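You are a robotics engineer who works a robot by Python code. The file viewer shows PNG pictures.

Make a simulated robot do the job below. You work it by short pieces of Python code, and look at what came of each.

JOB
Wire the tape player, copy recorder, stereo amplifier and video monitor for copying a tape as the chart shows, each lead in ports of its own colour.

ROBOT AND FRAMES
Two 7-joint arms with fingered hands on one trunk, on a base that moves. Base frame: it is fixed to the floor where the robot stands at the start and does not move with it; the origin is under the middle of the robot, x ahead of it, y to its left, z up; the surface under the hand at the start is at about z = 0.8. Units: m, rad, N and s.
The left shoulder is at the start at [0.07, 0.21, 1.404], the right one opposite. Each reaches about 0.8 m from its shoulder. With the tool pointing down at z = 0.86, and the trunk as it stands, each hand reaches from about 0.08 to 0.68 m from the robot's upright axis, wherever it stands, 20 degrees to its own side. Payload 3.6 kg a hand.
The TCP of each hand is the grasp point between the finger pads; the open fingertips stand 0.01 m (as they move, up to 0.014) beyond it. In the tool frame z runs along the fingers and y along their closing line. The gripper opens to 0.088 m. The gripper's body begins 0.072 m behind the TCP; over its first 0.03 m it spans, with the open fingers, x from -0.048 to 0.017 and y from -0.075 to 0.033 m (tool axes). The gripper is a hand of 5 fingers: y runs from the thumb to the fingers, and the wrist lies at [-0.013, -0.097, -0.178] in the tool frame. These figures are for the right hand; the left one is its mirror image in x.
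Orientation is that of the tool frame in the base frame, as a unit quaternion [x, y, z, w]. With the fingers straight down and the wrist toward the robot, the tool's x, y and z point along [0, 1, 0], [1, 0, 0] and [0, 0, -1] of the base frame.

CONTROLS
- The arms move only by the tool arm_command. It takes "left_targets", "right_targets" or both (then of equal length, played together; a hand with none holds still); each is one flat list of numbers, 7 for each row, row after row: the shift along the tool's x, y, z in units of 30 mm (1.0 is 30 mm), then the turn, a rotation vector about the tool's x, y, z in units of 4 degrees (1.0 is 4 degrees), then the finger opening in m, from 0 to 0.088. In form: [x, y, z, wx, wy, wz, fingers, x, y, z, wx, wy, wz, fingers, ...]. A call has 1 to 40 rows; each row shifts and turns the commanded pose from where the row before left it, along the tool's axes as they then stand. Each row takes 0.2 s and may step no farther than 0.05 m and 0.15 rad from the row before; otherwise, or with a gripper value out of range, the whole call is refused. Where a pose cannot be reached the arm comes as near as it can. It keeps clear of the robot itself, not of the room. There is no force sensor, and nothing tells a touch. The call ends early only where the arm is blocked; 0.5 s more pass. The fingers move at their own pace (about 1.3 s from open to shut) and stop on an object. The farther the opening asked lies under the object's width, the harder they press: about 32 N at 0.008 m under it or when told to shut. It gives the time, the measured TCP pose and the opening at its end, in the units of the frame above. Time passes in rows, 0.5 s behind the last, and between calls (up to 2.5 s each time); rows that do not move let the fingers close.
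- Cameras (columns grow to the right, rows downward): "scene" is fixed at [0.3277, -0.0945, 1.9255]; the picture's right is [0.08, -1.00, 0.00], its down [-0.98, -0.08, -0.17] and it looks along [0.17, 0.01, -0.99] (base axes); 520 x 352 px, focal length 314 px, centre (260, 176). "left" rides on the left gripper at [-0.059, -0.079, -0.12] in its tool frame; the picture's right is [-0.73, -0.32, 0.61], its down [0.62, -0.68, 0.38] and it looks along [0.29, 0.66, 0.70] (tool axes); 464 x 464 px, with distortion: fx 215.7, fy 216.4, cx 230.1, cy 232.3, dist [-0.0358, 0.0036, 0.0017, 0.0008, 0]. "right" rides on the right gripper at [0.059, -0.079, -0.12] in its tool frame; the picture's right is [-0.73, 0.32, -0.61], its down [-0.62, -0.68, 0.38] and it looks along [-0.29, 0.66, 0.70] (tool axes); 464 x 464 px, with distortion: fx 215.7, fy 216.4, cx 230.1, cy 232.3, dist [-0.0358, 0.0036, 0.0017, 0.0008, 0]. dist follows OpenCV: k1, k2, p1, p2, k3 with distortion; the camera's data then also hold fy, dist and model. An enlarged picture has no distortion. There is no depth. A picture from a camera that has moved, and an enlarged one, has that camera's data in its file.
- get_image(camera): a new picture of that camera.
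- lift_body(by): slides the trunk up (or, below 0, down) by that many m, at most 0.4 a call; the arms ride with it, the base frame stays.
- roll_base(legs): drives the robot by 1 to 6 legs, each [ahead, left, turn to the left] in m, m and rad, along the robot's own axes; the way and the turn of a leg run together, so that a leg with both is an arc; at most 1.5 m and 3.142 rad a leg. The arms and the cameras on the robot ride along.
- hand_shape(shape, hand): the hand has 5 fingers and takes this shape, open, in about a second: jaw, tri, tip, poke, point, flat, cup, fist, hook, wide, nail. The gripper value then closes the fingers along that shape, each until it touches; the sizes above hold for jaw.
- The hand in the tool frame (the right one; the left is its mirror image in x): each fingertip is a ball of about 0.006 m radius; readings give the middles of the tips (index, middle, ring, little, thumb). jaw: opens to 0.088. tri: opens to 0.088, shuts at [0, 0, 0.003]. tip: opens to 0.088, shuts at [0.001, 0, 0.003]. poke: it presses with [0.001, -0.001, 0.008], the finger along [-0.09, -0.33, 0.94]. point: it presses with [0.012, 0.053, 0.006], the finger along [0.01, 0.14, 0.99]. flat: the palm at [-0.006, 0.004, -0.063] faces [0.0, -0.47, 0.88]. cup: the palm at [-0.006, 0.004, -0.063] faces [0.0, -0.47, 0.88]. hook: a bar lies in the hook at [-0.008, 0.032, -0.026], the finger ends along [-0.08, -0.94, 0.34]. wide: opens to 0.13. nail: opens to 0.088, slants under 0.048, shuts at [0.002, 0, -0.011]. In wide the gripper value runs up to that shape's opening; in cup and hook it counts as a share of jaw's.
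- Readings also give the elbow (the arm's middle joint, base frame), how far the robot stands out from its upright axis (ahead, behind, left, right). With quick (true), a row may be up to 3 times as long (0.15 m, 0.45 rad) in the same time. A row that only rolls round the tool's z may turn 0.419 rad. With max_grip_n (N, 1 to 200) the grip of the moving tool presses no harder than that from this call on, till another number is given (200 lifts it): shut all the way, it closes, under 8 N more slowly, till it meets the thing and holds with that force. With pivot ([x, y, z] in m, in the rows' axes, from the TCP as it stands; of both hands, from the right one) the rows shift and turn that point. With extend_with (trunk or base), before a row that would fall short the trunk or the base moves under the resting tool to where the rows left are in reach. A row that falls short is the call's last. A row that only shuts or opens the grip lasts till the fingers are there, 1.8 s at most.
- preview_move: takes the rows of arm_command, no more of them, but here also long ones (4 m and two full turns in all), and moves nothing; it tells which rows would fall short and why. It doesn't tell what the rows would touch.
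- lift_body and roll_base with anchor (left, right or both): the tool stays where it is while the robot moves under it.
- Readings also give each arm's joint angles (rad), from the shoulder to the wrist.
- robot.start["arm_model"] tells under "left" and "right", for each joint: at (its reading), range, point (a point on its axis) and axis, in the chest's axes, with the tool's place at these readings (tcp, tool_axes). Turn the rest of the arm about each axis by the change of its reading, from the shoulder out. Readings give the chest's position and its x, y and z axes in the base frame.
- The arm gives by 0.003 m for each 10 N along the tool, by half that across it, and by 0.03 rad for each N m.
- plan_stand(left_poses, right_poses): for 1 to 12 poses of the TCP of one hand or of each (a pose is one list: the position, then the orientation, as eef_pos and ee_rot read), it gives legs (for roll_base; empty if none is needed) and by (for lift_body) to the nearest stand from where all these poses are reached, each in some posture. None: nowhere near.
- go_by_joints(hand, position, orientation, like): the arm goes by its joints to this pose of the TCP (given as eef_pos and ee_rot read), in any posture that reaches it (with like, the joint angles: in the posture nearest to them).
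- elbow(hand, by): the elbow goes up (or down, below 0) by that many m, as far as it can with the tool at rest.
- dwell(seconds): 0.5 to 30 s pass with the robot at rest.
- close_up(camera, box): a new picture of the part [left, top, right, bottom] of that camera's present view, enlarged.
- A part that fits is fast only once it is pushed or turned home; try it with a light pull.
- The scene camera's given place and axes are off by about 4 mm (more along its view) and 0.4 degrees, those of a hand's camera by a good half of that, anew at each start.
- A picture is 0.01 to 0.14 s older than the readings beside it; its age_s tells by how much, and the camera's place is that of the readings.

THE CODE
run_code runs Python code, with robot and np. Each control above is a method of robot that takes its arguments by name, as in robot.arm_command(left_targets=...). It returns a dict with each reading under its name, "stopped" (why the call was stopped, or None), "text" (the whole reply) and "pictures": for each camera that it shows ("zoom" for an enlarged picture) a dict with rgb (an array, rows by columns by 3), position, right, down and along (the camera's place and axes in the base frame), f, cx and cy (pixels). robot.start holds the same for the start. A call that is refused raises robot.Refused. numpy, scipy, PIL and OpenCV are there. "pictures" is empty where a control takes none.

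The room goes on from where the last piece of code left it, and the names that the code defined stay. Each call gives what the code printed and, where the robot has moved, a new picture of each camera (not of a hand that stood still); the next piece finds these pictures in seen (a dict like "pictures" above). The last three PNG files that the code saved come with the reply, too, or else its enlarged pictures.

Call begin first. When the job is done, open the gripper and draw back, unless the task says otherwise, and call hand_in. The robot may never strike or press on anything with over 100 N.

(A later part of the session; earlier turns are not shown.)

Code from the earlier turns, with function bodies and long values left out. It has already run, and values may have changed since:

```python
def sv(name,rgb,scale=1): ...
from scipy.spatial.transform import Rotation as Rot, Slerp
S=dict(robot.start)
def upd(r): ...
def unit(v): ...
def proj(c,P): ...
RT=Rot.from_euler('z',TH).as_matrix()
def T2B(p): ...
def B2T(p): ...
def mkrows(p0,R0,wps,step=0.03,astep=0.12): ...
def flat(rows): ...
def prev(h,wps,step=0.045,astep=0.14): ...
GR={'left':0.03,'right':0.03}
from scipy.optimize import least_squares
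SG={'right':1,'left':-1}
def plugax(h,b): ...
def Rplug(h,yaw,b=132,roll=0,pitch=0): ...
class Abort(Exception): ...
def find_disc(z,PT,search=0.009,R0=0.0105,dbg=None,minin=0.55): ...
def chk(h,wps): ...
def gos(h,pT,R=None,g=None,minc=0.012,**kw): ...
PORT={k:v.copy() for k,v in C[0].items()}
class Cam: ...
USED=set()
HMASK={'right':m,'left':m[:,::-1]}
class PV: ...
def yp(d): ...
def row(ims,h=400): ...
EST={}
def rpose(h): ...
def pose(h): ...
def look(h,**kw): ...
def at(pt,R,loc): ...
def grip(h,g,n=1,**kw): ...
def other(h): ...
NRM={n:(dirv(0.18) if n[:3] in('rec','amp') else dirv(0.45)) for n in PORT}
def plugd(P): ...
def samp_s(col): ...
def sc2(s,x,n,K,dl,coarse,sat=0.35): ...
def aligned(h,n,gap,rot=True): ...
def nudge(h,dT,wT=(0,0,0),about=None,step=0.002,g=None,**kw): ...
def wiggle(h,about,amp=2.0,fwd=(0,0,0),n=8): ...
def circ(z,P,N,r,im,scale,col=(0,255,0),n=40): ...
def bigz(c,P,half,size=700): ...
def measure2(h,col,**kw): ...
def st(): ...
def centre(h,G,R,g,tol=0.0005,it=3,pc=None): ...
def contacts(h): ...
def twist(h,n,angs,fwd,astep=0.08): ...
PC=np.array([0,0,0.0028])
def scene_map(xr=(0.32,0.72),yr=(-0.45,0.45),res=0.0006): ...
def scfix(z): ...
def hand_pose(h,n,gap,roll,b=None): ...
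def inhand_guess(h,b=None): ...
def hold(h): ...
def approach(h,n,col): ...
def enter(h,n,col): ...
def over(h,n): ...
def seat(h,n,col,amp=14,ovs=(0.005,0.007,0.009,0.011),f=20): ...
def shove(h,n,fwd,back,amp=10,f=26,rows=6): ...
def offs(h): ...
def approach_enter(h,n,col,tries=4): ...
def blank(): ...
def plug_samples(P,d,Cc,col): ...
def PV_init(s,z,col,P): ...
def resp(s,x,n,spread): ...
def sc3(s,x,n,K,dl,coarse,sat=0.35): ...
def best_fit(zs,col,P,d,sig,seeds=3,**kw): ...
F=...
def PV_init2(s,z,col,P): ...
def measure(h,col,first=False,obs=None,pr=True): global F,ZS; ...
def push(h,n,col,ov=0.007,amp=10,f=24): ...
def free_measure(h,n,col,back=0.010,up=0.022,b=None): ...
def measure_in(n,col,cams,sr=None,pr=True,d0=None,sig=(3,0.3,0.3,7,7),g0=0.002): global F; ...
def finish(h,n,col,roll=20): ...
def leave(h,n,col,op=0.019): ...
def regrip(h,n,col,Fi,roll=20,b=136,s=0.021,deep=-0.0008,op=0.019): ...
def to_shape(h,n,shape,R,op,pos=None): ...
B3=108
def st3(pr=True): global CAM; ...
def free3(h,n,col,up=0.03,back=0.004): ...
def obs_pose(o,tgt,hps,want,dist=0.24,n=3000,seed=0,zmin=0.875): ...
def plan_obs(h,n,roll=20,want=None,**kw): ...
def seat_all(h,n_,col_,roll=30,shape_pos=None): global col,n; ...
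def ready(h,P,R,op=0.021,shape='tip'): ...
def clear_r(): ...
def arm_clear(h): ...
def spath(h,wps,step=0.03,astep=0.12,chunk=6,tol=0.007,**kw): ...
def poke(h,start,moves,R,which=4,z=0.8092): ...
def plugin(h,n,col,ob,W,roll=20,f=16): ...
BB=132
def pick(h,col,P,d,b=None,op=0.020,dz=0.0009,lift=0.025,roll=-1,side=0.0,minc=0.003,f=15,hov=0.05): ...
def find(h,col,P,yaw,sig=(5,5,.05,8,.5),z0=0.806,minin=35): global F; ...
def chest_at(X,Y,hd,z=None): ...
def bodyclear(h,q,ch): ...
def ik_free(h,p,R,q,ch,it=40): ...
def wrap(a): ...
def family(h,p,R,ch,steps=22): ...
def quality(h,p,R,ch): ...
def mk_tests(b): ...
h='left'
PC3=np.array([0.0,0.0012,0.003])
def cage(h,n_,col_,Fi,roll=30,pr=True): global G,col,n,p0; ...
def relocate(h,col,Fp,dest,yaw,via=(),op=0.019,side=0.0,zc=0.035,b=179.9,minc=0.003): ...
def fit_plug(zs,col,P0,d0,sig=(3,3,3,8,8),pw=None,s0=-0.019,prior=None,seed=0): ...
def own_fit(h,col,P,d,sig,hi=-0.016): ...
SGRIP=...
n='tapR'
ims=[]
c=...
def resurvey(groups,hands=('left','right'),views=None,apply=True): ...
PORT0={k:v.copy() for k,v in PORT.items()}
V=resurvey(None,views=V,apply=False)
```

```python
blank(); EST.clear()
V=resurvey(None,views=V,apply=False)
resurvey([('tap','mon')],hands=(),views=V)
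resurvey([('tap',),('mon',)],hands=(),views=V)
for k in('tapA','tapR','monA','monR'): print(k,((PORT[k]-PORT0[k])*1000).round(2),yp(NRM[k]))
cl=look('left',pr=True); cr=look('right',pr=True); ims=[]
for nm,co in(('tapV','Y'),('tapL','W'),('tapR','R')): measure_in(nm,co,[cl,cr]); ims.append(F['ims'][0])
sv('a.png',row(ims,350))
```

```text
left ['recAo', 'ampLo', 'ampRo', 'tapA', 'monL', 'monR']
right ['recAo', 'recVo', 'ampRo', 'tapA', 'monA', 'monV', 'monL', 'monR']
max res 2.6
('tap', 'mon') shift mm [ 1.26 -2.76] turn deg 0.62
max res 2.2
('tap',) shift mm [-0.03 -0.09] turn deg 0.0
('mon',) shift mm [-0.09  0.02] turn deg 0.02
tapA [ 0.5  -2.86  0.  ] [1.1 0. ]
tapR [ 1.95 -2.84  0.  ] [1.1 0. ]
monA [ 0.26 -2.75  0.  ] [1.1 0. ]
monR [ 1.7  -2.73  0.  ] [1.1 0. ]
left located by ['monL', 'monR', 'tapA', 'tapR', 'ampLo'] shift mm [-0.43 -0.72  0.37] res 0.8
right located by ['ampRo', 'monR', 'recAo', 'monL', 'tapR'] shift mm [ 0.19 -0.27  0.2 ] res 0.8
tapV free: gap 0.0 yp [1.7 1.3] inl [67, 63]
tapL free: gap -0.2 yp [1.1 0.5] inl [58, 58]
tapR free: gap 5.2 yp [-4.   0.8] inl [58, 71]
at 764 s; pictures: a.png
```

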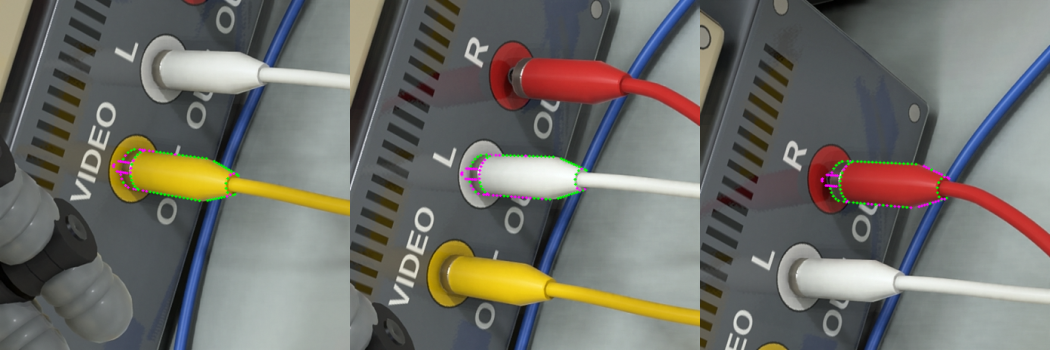

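```python
import inspect
names=[k for k,v in globals().items() if callable(v) and getattr(v,'__module__',None) in (None,'__main__',globals().get('__name__'))]
print(names)
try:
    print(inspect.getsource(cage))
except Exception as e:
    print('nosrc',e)
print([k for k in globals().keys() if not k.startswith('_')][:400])
```

```text
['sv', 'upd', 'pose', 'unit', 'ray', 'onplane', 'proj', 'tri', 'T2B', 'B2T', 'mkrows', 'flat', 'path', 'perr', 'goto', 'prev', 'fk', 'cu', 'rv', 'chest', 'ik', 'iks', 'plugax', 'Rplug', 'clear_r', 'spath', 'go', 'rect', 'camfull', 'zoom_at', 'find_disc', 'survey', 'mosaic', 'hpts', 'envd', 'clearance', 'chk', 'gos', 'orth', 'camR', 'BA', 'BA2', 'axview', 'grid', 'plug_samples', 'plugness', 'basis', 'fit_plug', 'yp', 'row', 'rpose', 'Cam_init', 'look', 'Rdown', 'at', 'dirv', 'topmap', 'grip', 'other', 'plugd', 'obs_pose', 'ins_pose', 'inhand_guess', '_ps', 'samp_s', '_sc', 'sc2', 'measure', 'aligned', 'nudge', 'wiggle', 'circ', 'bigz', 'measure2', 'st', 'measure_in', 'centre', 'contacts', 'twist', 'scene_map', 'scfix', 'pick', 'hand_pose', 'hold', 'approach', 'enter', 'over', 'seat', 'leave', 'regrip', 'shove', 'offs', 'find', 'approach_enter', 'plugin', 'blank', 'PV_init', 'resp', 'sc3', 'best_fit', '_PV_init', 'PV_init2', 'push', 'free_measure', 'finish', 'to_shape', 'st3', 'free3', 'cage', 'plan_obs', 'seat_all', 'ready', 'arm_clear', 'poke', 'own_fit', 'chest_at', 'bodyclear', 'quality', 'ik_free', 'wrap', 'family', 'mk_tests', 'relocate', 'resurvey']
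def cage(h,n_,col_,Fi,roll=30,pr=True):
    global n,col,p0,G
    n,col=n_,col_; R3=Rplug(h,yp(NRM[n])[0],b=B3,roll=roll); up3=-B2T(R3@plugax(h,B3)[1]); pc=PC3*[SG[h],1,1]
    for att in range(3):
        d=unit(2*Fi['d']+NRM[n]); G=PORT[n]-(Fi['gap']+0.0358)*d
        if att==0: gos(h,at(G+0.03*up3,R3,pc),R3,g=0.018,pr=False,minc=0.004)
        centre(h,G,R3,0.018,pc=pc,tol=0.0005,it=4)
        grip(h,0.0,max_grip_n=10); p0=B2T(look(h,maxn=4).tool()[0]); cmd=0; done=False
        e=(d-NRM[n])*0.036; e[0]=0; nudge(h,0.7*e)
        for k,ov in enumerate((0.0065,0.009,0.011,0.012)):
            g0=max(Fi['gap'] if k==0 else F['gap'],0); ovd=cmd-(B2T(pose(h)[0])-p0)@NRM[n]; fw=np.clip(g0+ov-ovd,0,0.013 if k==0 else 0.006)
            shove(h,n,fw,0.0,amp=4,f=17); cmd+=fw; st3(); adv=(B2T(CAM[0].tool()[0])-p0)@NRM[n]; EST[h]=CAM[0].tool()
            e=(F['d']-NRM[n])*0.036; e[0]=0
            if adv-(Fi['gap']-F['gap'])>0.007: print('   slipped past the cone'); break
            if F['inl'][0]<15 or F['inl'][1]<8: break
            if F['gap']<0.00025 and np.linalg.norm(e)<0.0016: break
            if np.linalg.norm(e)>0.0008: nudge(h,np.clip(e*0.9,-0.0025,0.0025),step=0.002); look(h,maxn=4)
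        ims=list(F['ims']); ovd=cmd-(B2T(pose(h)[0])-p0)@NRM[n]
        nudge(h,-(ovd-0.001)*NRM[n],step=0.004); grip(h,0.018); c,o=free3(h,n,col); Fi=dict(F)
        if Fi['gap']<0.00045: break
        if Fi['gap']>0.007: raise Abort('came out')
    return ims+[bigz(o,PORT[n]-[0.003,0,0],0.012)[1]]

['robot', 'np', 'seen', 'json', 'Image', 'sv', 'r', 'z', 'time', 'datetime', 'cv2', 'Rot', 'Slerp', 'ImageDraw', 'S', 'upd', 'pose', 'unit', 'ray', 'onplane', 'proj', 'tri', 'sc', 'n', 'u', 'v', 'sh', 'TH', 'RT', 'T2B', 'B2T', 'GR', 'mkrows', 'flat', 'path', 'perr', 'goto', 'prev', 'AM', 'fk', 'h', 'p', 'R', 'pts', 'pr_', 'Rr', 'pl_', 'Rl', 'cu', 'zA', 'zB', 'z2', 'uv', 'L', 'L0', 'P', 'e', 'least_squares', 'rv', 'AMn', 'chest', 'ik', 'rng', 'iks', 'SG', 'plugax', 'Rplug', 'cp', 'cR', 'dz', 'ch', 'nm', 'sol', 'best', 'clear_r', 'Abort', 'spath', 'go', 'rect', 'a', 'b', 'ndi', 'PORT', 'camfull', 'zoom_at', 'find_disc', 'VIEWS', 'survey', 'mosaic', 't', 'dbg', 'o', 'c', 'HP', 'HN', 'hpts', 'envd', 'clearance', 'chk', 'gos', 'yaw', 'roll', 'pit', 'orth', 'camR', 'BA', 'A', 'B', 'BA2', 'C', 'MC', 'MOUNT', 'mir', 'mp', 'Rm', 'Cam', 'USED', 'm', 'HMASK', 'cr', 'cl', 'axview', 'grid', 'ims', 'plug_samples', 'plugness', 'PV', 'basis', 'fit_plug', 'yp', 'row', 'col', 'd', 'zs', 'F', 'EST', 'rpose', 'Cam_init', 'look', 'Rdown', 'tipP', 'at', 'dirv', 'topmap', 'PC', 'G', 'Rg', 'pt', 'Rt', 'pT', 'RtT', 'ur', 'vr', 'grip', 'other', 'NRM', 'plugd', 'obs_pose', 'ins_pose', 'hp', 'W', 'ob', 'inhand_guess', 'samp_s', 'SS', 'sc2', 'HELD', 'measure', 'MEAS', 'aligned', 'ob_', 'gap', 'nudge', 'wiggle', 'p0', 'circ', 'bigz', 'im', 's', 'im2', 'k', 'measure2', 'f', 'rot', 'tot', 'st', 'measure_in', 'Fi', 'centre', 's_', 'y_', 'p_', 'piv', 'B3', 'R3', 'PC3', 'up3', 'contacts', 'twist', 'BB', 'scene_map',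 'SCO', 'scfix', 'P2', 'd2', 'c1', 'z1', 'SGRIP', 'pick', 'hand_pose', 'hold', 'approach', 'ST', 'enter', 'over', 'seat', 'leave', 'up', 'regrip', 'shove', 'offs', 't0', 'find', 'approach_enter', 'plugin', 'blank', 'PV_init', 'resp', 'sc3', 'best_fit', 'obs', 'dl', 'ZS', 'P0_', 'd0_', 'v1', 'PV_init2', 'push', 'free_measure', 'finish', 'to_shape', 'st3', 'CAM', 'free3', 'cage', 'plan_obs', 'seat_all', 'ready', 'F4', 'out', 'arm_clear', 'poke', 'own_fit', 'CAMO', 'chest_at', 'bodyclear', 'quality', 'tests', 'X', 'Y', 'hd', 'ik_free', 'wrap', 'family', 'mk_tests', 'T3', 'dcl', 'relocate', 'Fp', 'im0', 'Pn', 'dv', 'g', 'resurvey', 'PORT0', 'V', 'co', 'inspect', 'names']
at 764 s; pictures: none, as the robot has not moved
```

```python
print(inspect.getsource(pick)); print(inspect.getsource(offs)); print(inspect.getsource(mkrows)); print(PC,PC3,B3,BB,SGRIP)
blank()
h='left';n='tapR';col='R'
c=look('left',maxn=4); o=look('right',maxn=4)
Fi=dict(measure_in(n,col,[o,c],sig=(3,0.3,0.3,5,5),g0=0.005))
sv('a.png',row(F['ims']+[bigz(o,PORT[n]-[0.015,0,0],0.04)[1]],420))
sv('b.png',row([c.img(),o.img()],600))
sv('c.png',scene_map())
```

```text
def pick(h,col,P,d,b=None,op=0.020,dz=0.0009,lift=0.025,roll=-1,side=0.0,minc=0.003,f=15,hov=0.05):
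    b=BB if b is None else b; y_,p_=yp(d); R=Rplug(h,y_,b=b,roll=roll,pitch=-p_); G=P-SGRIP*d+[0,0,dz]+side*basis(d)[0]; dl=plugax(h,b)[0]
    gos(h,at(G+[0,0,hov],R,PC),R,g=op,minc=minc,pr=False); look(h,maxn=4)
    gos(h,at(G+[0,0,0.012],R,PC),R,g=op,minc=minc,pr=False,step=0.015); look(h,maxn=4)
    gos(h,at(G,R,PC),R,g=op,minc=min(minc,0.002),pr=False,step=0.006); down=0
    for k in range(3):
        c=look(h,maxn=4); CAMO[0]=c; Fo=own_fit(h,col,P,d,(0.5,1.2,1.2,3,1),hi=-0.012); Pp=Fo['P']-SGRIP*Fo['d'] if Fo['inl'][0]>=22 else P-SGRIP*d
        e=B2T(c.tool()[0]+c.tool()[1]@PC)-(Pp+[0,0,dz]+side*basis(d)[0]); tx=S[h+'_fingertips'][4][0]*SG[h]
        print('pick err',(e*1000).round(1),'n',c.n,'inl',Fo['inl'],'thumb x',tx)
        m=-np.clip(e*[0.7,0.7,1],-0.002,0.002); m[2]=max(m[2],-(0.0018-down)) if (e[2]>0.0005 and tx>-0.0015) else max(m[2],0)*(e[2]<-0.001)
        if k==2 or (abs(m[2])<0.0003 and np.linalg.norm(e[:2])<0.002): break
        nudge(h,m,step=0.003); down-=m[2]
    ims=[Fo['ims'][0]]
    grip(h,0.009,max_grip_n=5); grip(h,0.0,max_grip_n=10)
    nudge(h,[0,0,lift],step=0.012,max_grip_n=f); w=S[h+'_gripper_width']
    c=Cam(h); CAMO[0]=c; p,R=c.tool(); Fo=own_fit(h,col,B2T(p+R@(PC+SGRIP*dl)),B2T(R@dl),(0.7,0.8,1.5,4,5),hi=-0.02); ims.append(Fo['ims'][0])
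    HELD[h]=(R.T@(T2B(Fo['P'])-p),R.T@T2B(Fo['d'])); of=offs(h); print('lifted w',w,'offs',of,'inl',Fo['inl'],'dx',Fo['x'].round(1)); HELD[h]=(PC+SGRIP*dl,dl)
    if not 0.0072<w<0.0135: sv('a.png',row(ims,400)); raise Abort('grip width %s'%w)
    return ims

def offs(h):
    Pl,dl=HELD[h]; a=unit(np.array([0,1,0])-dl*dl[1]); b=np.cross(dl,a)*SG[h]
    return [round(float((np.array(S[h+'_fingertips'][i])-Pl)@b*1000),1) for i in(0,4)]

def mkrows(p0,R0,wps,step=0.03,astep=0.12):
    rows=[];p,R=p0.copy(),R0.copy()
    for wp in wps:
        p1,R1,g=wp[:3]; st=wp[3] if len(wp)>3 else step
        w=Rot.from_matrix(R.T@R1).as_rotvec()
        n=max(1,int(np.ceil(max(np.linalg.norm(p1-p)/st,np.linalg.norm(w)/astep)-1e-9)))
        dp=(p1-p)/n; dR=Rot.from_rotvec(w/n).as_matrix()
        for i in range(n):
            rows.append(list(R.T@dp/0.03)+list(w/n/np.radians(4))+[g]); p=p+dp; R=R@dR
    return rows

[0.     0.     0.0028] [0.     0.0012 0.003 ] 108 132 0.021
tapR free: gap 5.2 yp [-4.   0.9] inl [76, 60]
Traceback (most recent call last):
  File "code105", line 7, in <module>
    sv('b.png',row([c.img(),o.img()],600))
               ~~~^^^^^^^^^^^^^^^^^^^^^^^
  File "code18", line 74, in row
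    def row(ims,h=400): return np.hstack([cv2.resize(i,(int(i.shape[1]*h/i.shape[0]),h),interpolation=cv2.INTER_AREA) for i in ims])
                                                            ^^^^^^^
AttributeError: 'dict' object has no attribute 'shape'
at 764 s; pictures: a.png
```

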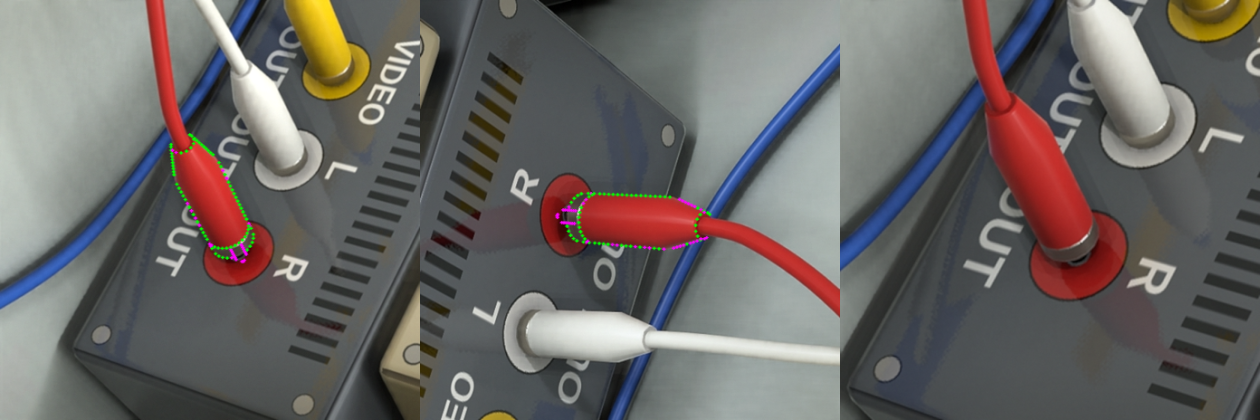

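```python
blank()
x=scene_map(); print(type(x))
sv('a.png',x if isinstance(x,np.ndarray) else x[0])
sv('b.png',row([c.img()['rgb'],o.img()['rgb']],600))
print(S['left_joint angles'],S['left_fingertips'])
```

```text
<class 'numpy.ndarray'>
[0.035, -0.12, -0.463, 1.99, -0.12, -1.414, -0.262] [[-0.0071, 0.0152, 0.0032], [0.0075, 0.0148, 0.0035], [0.0207, -0.0063, -0.0469], [0.0314, -0.0065, -0.0519], [-0.0005, -0.0155, 0.002]]
at 764 s; pictures: a.png, b.png
```

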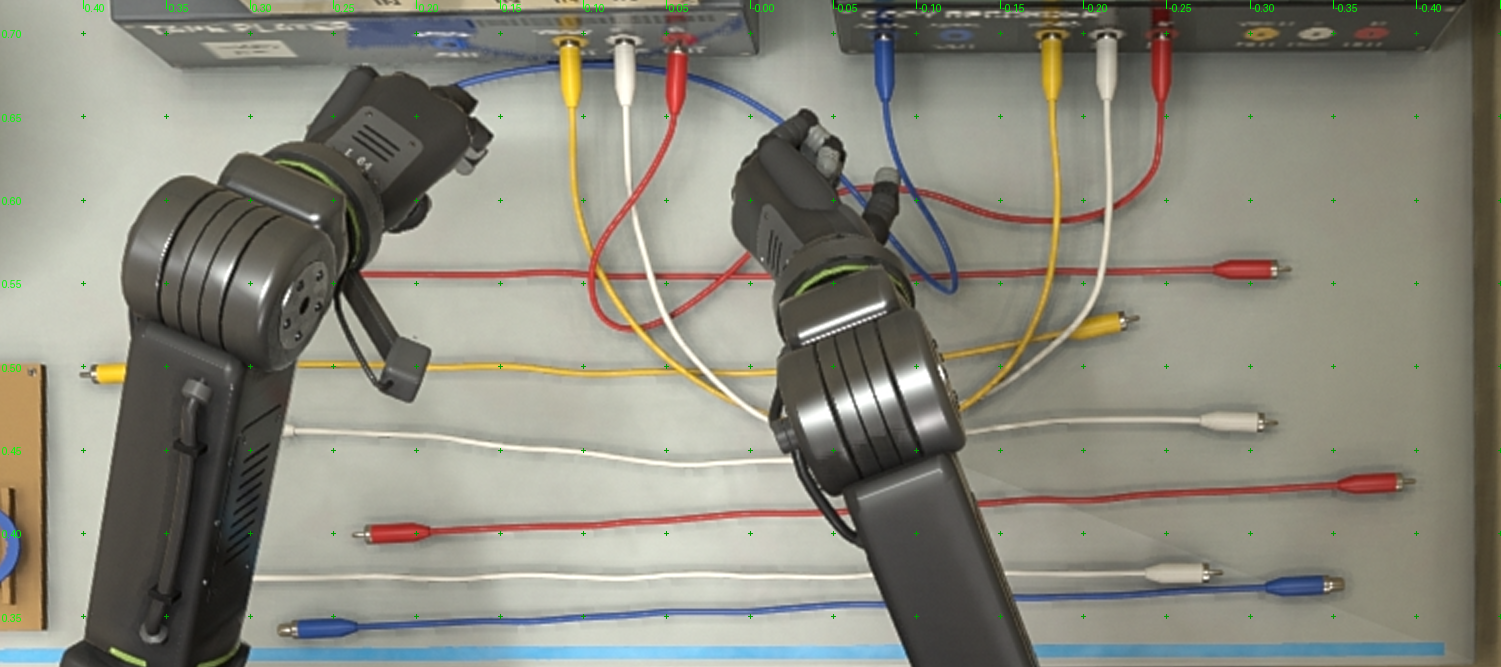

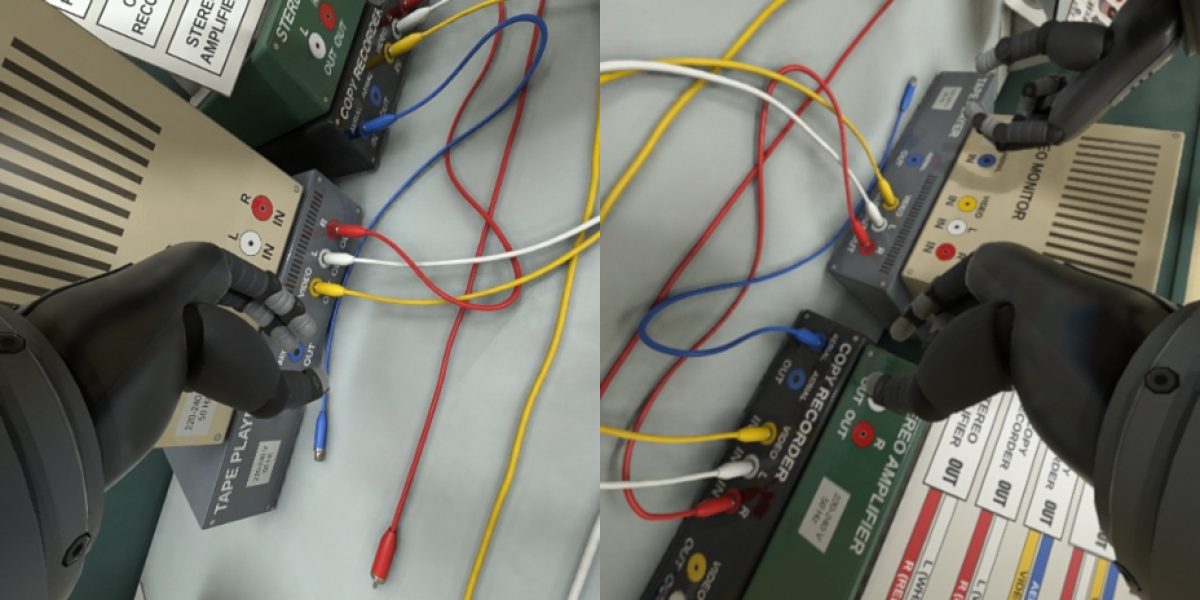

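```python
def shove(h,n,fwd,back,amp=10,f=26,rows=6):
    p,R=pose(h); c=T2B(PORT[n]); N=T2B(NRM[n]); W=[]; g=GR[h]
    A=amp*np.array({6:[-.5,-1,-.5,0.1,.6,1],8:[-.5,-1,-.5,0,.5,1,.5,0]}[rows]+([.5,0] if rows==6 else [0,0])); X=list(fwd*np.minimum(1,np.arange(1,rows+1)/3))+[fwd-back*0.6,fwd-back]
    for a,x in zip(A,X):
        M=Rot.from_rotvec(N*np.radians(a)).as_matrix(); W.append((c+M@(p-c)+N*x,M@R,g))
    EST.pop(h,None); r=upd(robot.arm_command(**{h+'_targets':flat(mkrows(p,R,W,0.02,0.149))},max_grip_n=f)); return r
def fopen_ok(h,op=0.018,tol=0.0022):
    T=np.array(S[h+'_fingertips']); s=SG[h]; y=op/2+0.006
    ref=np.array([[0.0071*s,y+0.0002,0.0032],[-0.0075*s,y-0.0002,0.0035],[0.0005*s,-y-0.0005,0.002]])
    e=np.linalg.norm(T[[0,1,4]]-ref,axis=1); return e.max()<tol,(e*1000).round(1)
print(SG,fopen_ok('left'))
def free3(h,n,col,up=0.03,back=0.004):
    u=-B2T(pose(h)[1]@plugax(h,B3)[1])
    ok,e=fopen_ok(h); st3(pr=False); a=np.degrees(np.arccos(F['d']@NRM[n]))
    if not ok or (a>7 and min(F['inl'])>12): raise Abort('plug may be caught: fingers %s angle %.1f'%(e,a))
    for k,(fu,fb) in enumerate(((0.008,back),(0.007,0),(up-0.015,0))):
        pw=B2T(pose(h)[0])+fu*u-fb*NRM[n]; nudge(h,fu*u-fb*NRM[n],step=0.008); ok,e=fopen_ok(h); te=np.linalg.norm(B2T(rpose(h)[0])-pw)
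        if not ok or te>0.004: raise Abort('hooked? fingers %s track %.1f'%(e,te*1000))
    c=look(h,maxn=4); o=look(other(h),maxn=4); measure_in(n,col,[o,c],sig=(2,0.3,0.3,3,3),g0=0.001); return c,o
blank()
h,n,col='left','tapR','R'
R3=Rplug(h,yp(NRM[n])[0],b=B3,roll=30); up3=-B2T(R3@plugax(h,B3)[1]); pc=PC3*[SG[h],1,1]
d=unit(2*Fi['d']+NRM[n]); G=PORT[n]-(Fi['gap']+0.0340)*d
gos(h,PORT[n]+[-0.085,0.02,0.07],R3,g=0.018)
gos(h,at(G+0.03*up3,R3,pc),R3,g=0.018,minc=0.004)
c=look('left',maxn=4); o=look('right',maxn=4); measure_in(n,col,[o,c],sig=(3,0.3,0.3,5,5),g0=0.005)
sv('a.png',row([bigz(o,PORT[n]-[0.03,0,0],0.05)[1],bigz(c,PORT[n]-[0.03,0,0],0.04)[1]],600))
```

```text
{'right': 1, 'left': -1} (np.True_, array([0., 0., 0.]))
left at [0.601 0.063 0.909] q [ 0.39  0.17 -1.26  1.7  -0.41 -0.99 -0.82] elb [0.33 0.38 1.01]
left at [0.641 0.03  0.867] q [ 0.45  0.01 -1.25  1.33 -0.44 -0.8  -0.74] elb [0.35 0.34 1.03]
tapR free: gap 3.7 yp [-3.7  1.3] inl [2, 76]
at 769 s; pictures: scene, left, a.png
```

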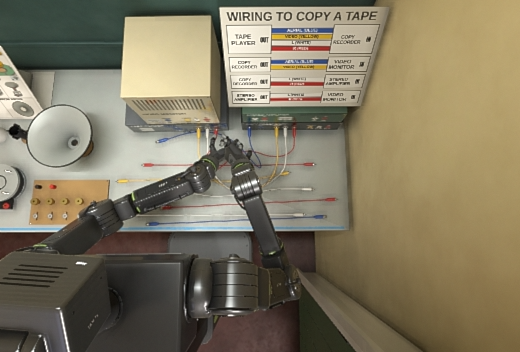

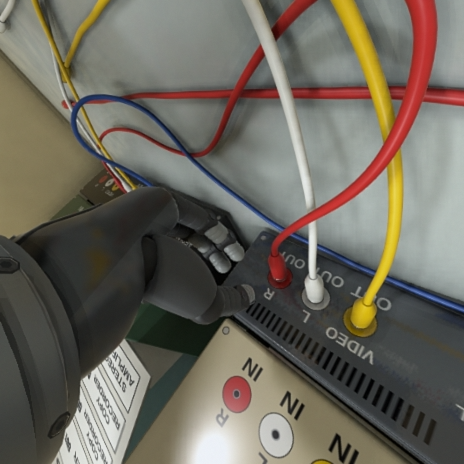

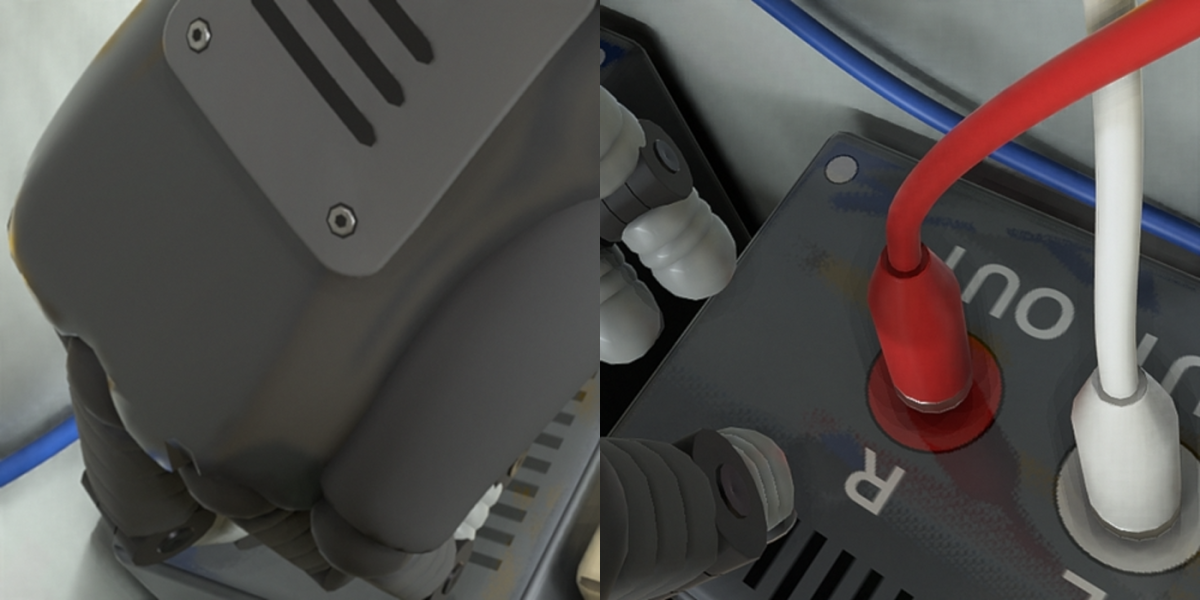

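```python
blank()
print(B2T(pose('right')[0]),arm_clear('right'))
ob=plan_obs('left','tapR')
print(prev('right',[(ob[1],ob[2],GR['right'])])[:600])
print(chk('right',[(ob[1],ob[2])]))
```

```text
[ 0.5765 -0.0643  0.9597] (0.11089809052203227, 'frame')
obs [ 0.616 -0.054  0.942] [ 41.3    4.69 -23.55   0.28 141.11 237.78] [ 0.37  0.87 -0.31]
every row is in reach
right fingertips at the last pose, as now bent (base frame): [[0.609, 0.009, 0.939], [0.596, -0.031, 0.961], [0.595, -0.034, 0.977], [0.595, -0.035, 0.988], [0.634, -0.018, 0.943]]
(0.028480261123539942, 'other hand')
at 769 s; pictures: scene
```

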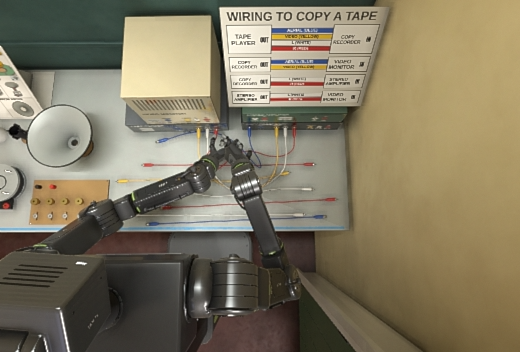

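```python
blank()
try:
    gos('right',B2T(ob[1]),ob[2])
    c=look('left',maxn=4); o=look('right',maxn=4); Fi=dict(measure_in(n,col,[o,c],sig=(3,0.3,0.3,5,5),g0=0.005))
    d=unit(2*Fi['d']+NRM[n]); G=PORT[n]-(Fi['gap']+0.0340)*d
    c=centre(h,G,R3,0.018,pc=pc,tol=0.0005,it=4); p0=B2T(c.tool()[0]); o=st3(); print(fopen_ok(h))
finally:
    c=look('left',maxn=4); o=look('right',maxn=4)
    sv('a.png',row([bigz(o,PORT[n]-[0.03,0,0],0.035)[1],bigz(c,PORT[n]-[0.035,0,0],0.025)[1]],600))
```

```text
right at [ 0.618 -0.054  0.942] q [ 0.1   0.76 -0.29  1.54 -1.08  1.14  0.14] elb [ 0.26 -0.27  1.08]
tapR free: gap 5.2 yp [-4.2  0.8] inl [39, 74]
centre err [-0.24 -0.01  0.33]
tapR free: gap 5.1 yp [-4.6  1.2] inl [42, 12]
   tool [ 0.  0. -0.] [[-0.0071, 0.0152, 0.0032], [0.0075, 0.0148, 0.0035], [-0.0005, -0.0155, 0.002]]
(np.True_, array([0., 0., 0.]))
at 774 s; pictures: scene, right, left, a.png
```

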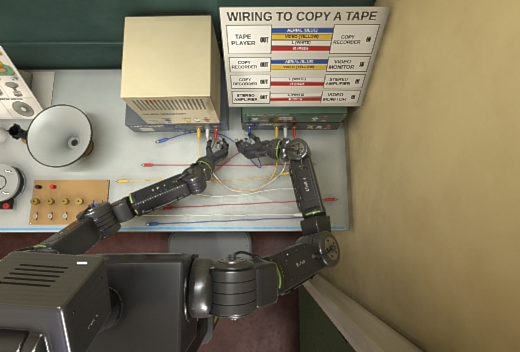

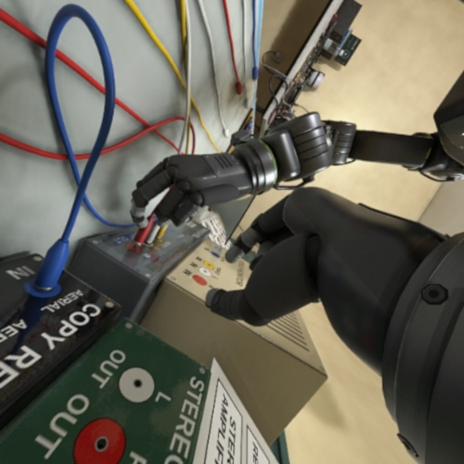

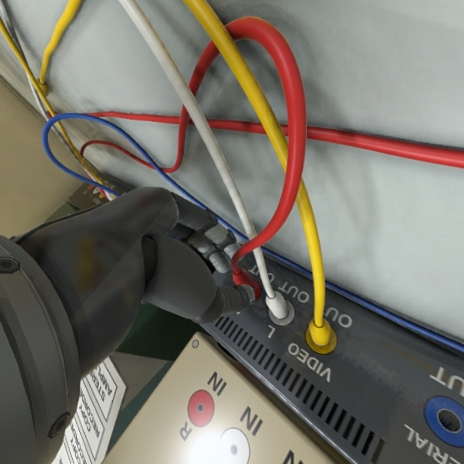

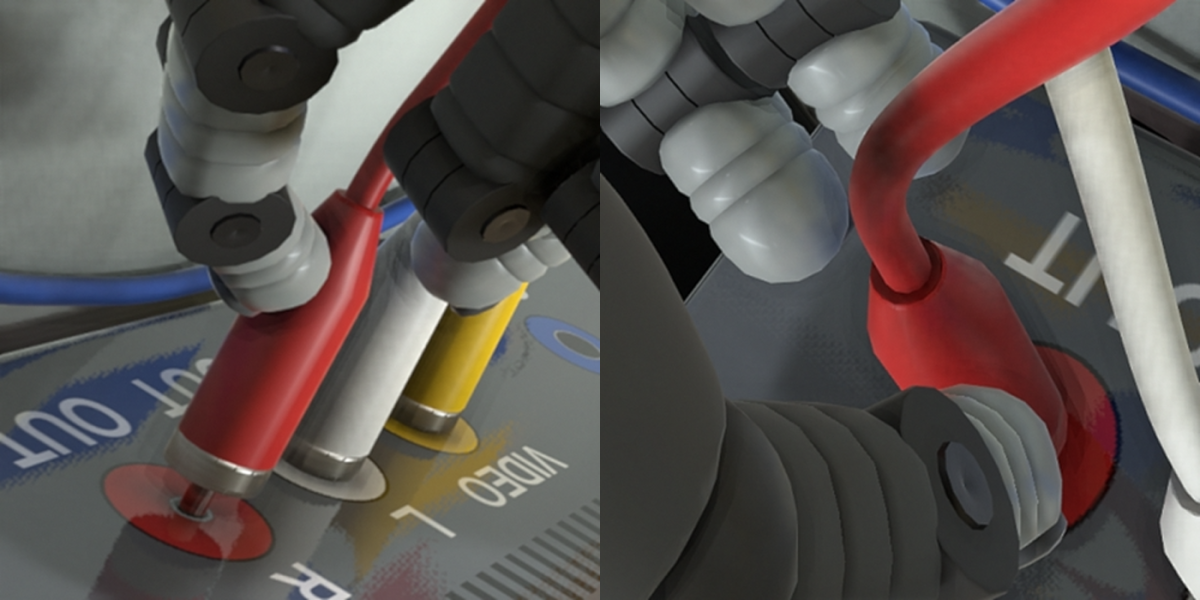

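```python
blank()
try:
    grip(h,0.0025,max_grip_n=10); p0=B2T(look(h,maxn=4).tool()[0]); cmd=0; o=st3()
finally:
    c=look('left',maxn=4); o=look('right',maxn=4)
    sv('a.png',row([bigz(o,PORT[n]-[0.03,0,0],0.035)[1],bigz(c,PORT[n]-[0.035,0,0],0.025)[1]],600))
```

```text
left grip 0.0038 ix [-0.0072, 0.0066, 0.0032] th [0.0002, -0.0063, 0.0021]
tapR free: gap 5.1 yp [-4.8  1.3] inl [41, 25]
   tool [ 0.  0. -0.] [[-0.0072, 0.0066, 0.0032], [0.0081, 0.0071, 0.0031], [0.0002, -0.0063, 0.0021]]
at 775 s; pictures: scene, left, a.png
```

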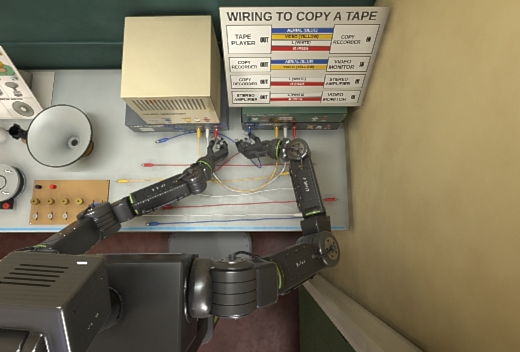

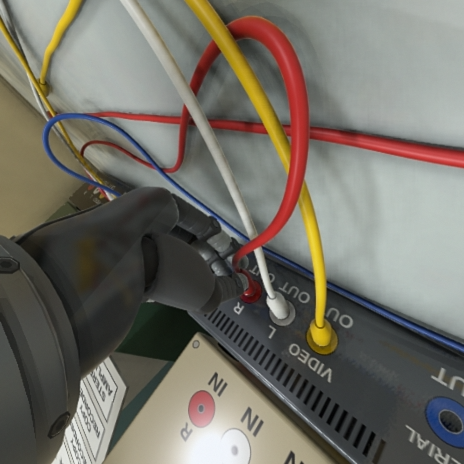

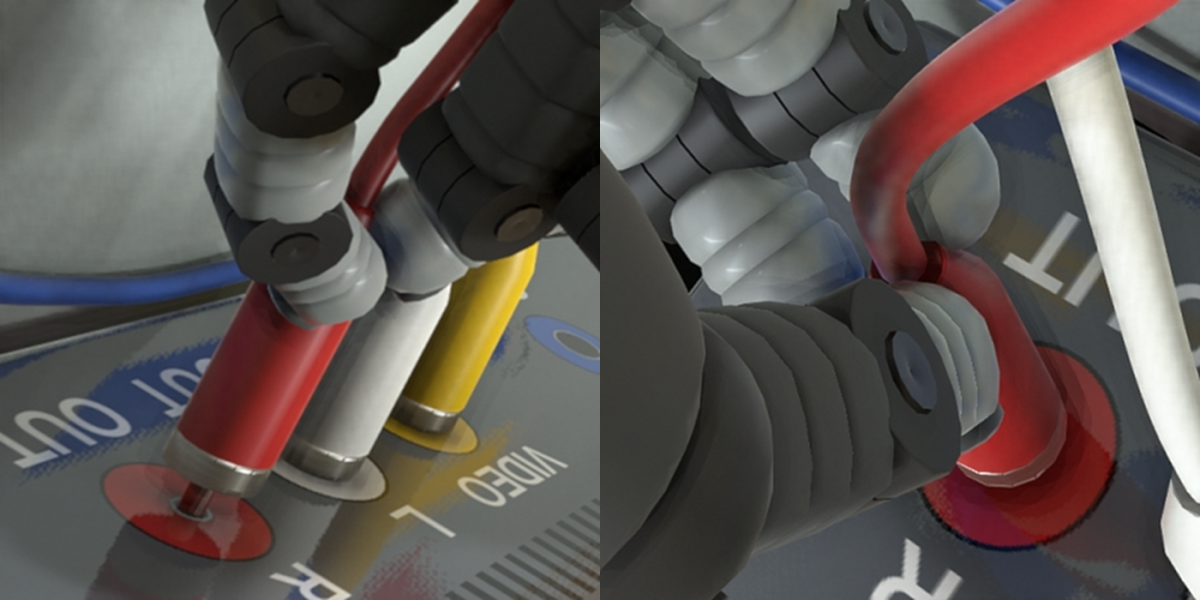

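```python
blank()
try:
    e=(F['d']-NRM[n])*0.036; e[0]=0; print(e); nudge(h,0.7*e); o=st3()
    shove(h,n,0.008,0.0,amp=3,f=17); cmd+=0.008; o=st3()
finally:
    c=look('left',maxn=4); o=look('right',maxn=4)
    sv('a.png',row([bigz(o,PORT[n]-[0.03,0,0],0.035)[1],bigz(c,PORT[n]-[0.035,0,0],0.025)[1]],600))
```

```text
[ 0.     -0.0037  0.0008]
tapR free: gap 5.2 yp [-2.2  0.8] inl [42, 30]
   tool [-0.1 -2.2  1. ] [[-0.0065, 0.008, 0.0035], [0.0081, 0.0071, 0.0031], [-0.0004, -0.0068, 0.002]]
tapR free: gap 5.0 yp [-4.1  3.6] inl [34, 23]
   tool [ 8.3 -2.5  1. ] [[-0.0077, 0.0083, 0.0037], [0.0084, 0.0037, 0.0013], [-0.0005, -0.0083, 0.0018]]
at 779 s; pictures: scene, left, a.png
```

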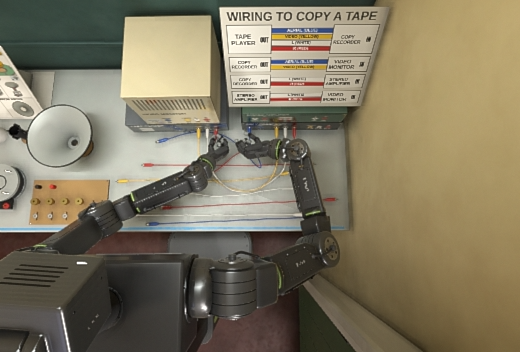

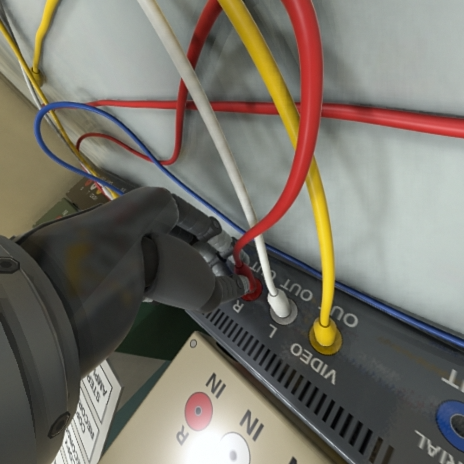

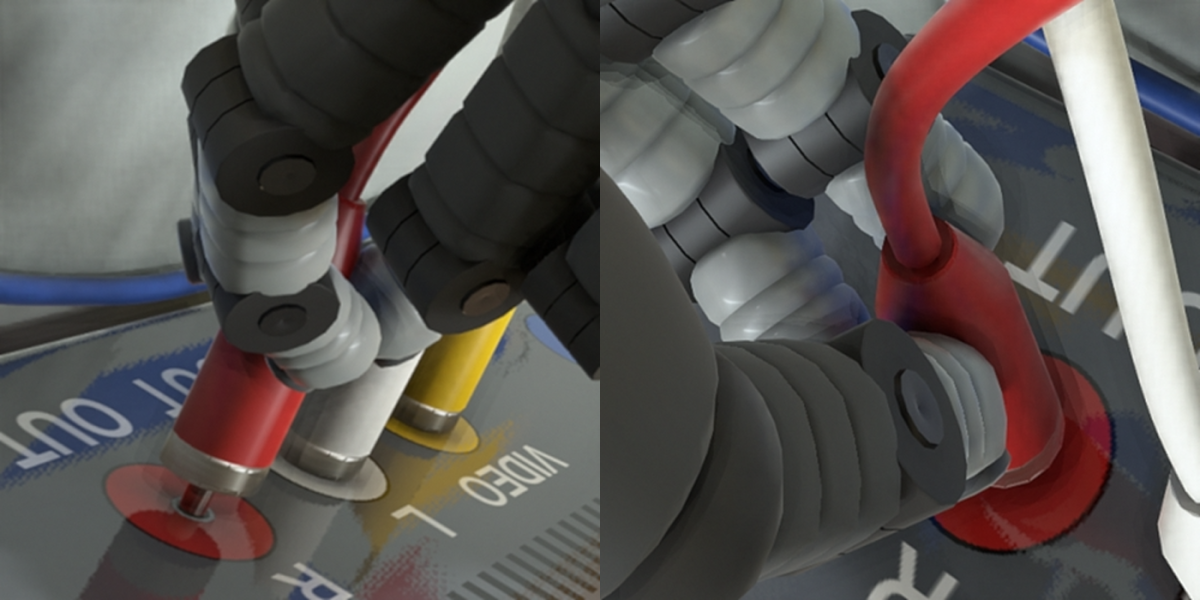

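```python
blank()
try:
    grip(h,0.018); print(fopen_ok(h)); nudge(h,-0.007*NRM[n],step=0.004); o=st3()
finally:
    c=look('left',maxn=4); o=look('right',maxn=4)
    sv('a.png',row([bigz(o,PORT[n]-[0.03,0,0],0.035)[1],bigz(c,PORT[n]-[0.035,0,0],0.025)[1]],600))
```

```text
left grip 0.0192 ix [-0.0083, 0.0156, 0.0023] th [0.0004, -0.0149, 0.002]
(np.True_, array([1.6, 0.9, 1.1]))
tapR free: gap 5.1 yp [-3.9  3.7] inl [41, 21]
   tool [ 1.6 -2.3  1.2] [[-0.0079, 0.0155, 0.0023], [0.0085, 0.015, 0.0032], [0.0003, -0.0157, 0.002]]
at 781 s; pictures: scene, left, a.png
```

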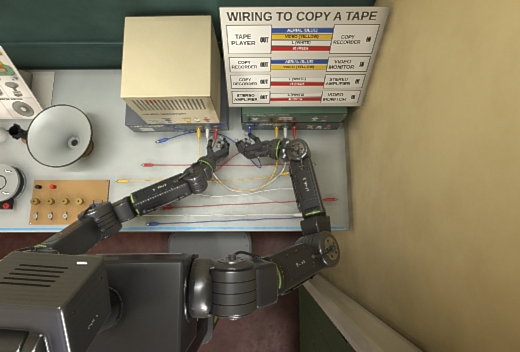

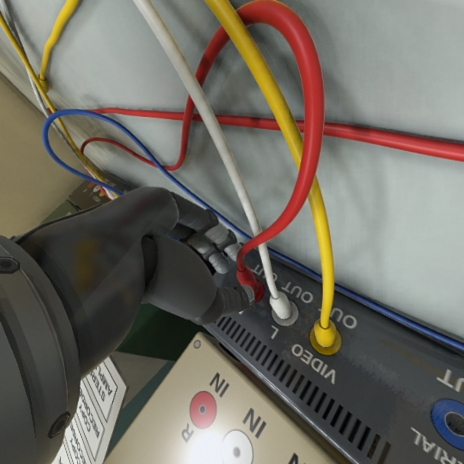

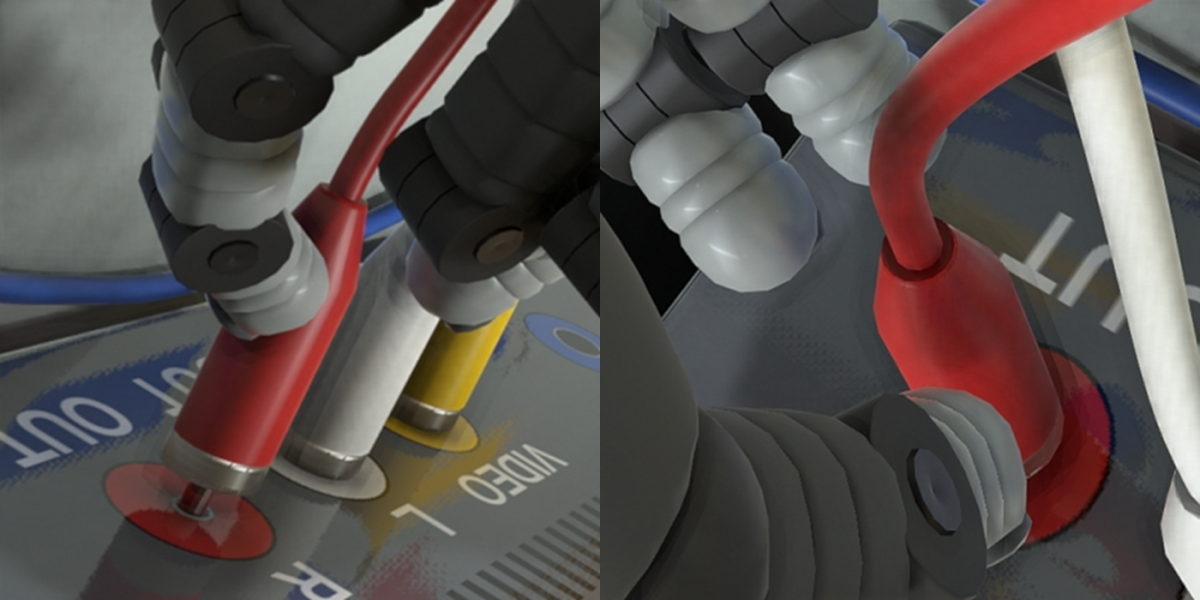

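```python
blank()
def tipsmm(h): return (np.array(S[h+'_fingertips'])[[0,1,4]]*1000).round(1).tolist()
def intool(c,s=-0.033):
    p,R=c.tool(); return ((R.T@(T2B(F['P']+s*F['d'])-p))*1000).round(1)
try:
    Fi=dict(F); d=Fi['d']; G=Fi['P']-0.0330*d
    pc=np.array([0.0005,0.0012,0.003])*[-SG[h],1,1]
    c=centre(h,G,R3,0.018,pc=pc,tol=0.0005,it=4); st3(); print('plug in tool',intool(CAM[0]))
    grip(h,0.0,n=2,max_grip_n=12); p0=B2T(look(h,maxn=4).tool()[0]); cmd=0; o=st3(); print('plug in tool',intool(CAM[0]))
finally:
    c=look('left',maxn=4); o=look('right',maxn=4)
    sv('a.png',row([bigz(o,PORT[n]-[0.03,0,0],0.035)[1],bigz(c,PORT[n]-[0.035,0,0],0.025)[1]],600))
```

```text
centre err [0.38 0.2  0.1 ]
tapR free: gap 4.9 yp [-3.7  3.5] inl [39, 16]
   tool [ 1.7  2.1 -2.8] [[-0.0079, 0.0155, 0.0023], [0.0085, 0.015, 0.0032], [0.0003, -0.0157, 0.002]]
plug in tool [0.4 1.3 2.8]
left grip 0.0013 ix [-0.0074, 0.0035, 0.0036] th [-0.0001, -0.0069, 0.0017]
tapR free: gap 5.1 yp [-4.2  1.9] inl [38, 19]
   tool [-0.  0. -0.] [[-0.0074, 0.0035, 0.0036], [0.0084, 0.0086, 0.0033], [-0.0001, -0.0069, 0.0017]]
plug in tool [1.4 0.1 3.3]
at 783 s; pictures: scene, left, a.png
```

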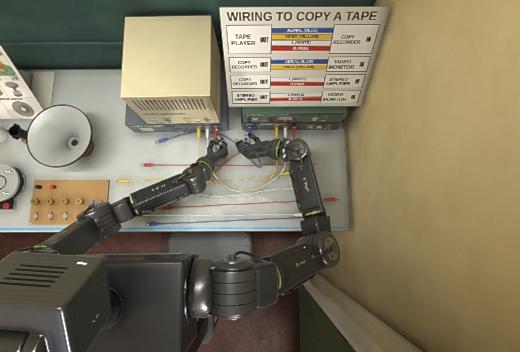

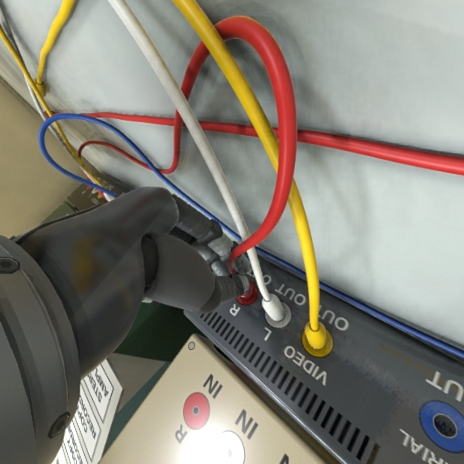

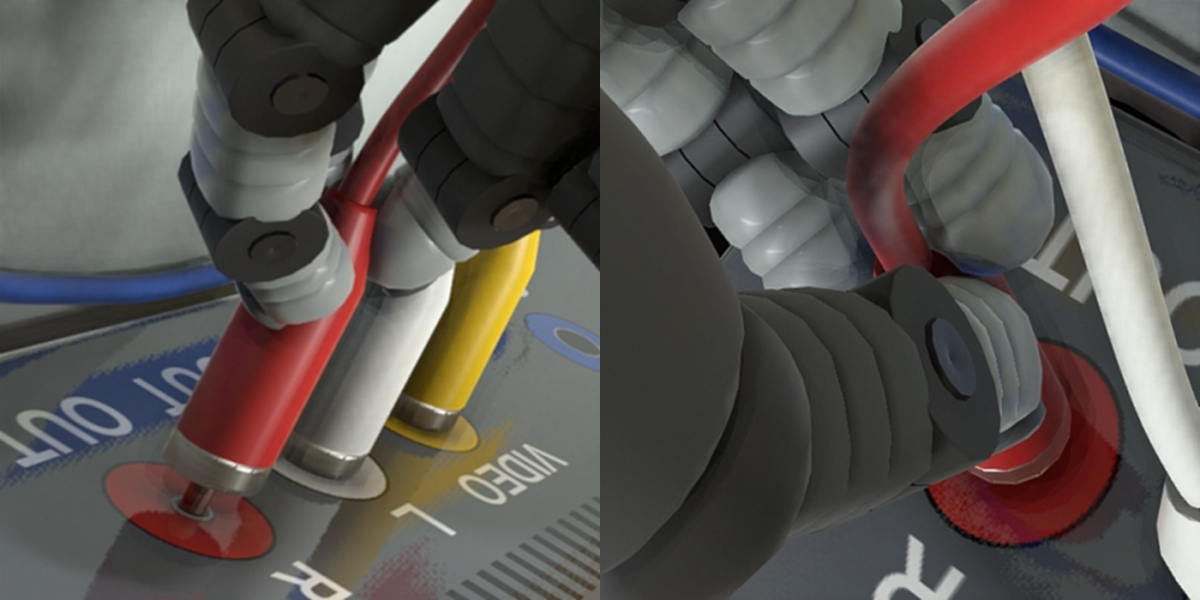

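```python
blank()
try:
    for k in range(2):
        e=(F['d']-NRM[n])*0.038; e[0]=0; print('e',e*1000)
        nudge(h,0.65*e+B2T(R3@[-SG[h]*0.0003,0,0]),step=0.002); o=st3(); print('plug in tool',intool(CAM[0]))
finally:
    c=look('left',maxn=4); o=look('right',maxn=4)
    sv('a.png',row([bigz(o,PORT[n]-[0.03,0,0],0.035)[1],bigz(c,PORT[n]-[0.035,0,0],0.025)[1]],600))
```

```text
e [ 0.     -3.5116  1.2333]
tapR free: gap 5.2 yp [-2.8  1.4] inl [39, 30]
   tool [-0.1 -1.4  0.7] [[-0.0074, 0.0035, 0.0036], [0.0073, 0.0096, 0.0045], [-0.0001, -0.0069, 0.0017]]
plug in tool [0.9 0.  3.5]
e [ 0.    -2.575  0.96 ]
tapR free: gap 5.3 yp [ 0.3 -0.6] inl [44, 30]
   tool [ 0.  -3.   1.9] [[-0.0074, 0.0035, 0.0036], [0.008, 0.0088, 0.0048], [-0.0001, -0.0069, 0.0017]]
plug in tool [1.2 0.3 3. ]
at 785 s; pictures: scene, a.png
```

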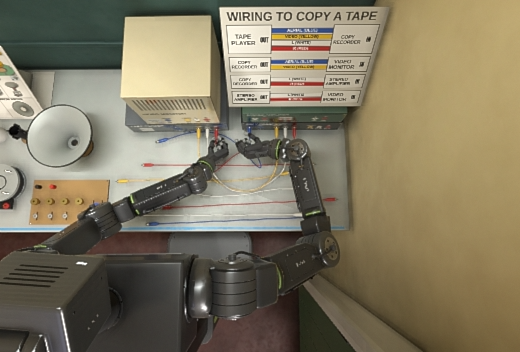

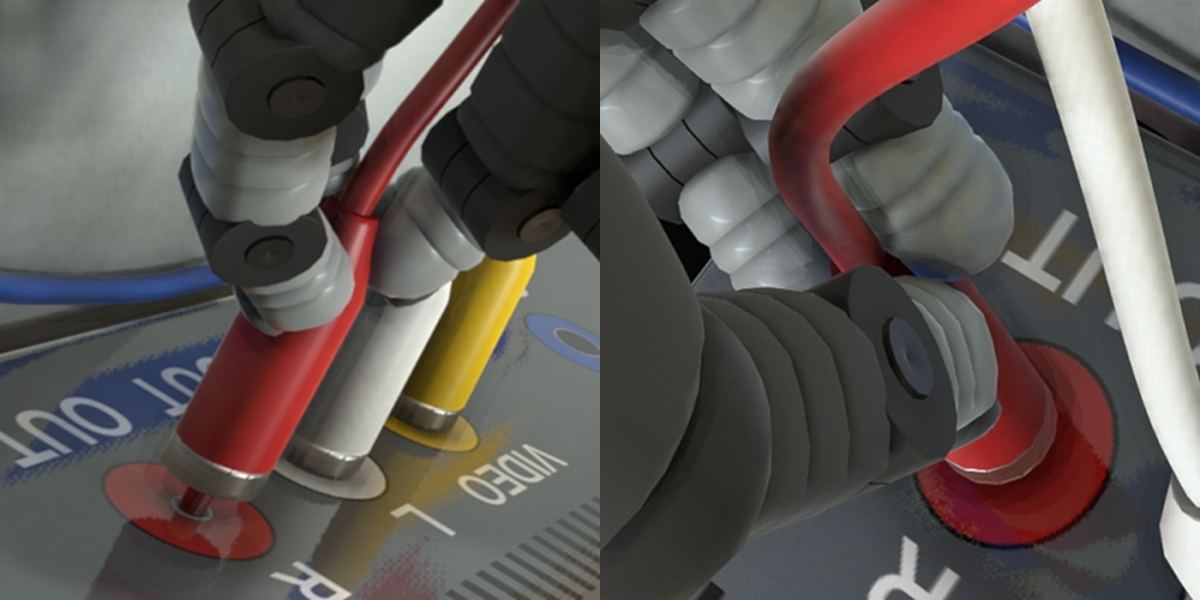

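```python
blank()
try:
    g_start=F['gap']
    for k in range(4):
        shove(h,n,0.003,0.0,amp=3,f=17); cmd+=0.003; o=st3(); it=intool(CAM[0]); print('plug in tool',it,'w',S[h+'_gripper_width'])
        a=np.degrees(np.arccos(F['d']@NRM[n]))
        if F['gap']<0.0003 or a>3.5 or abs(it[0])>2.6 or it[2]<-2: break
finally:
    c=look('left',maxn=4); o=look('right',maxn=4)
    sv('a.png',row([bigz(o,PORT[n]-[0.03,0,0],0.035)[1],bigz(c,PORT[n]-[0.035,0,0],0.025)[1]],600))
```

```text
tapR free: gap 5.0 yp [ 4.7 -1.6] inl [44, 34]
   tool [ 0.6 -4.5  1.7] [[-0.0057, 0.0, 0.0011], [0.0039, 0.0102, 0.005], [0.0018, -0.005, 0.0011]]
plug in tool [2.7 1.2 2.3] w 0.0009
at 787 s; pictures: scene, a.png
```

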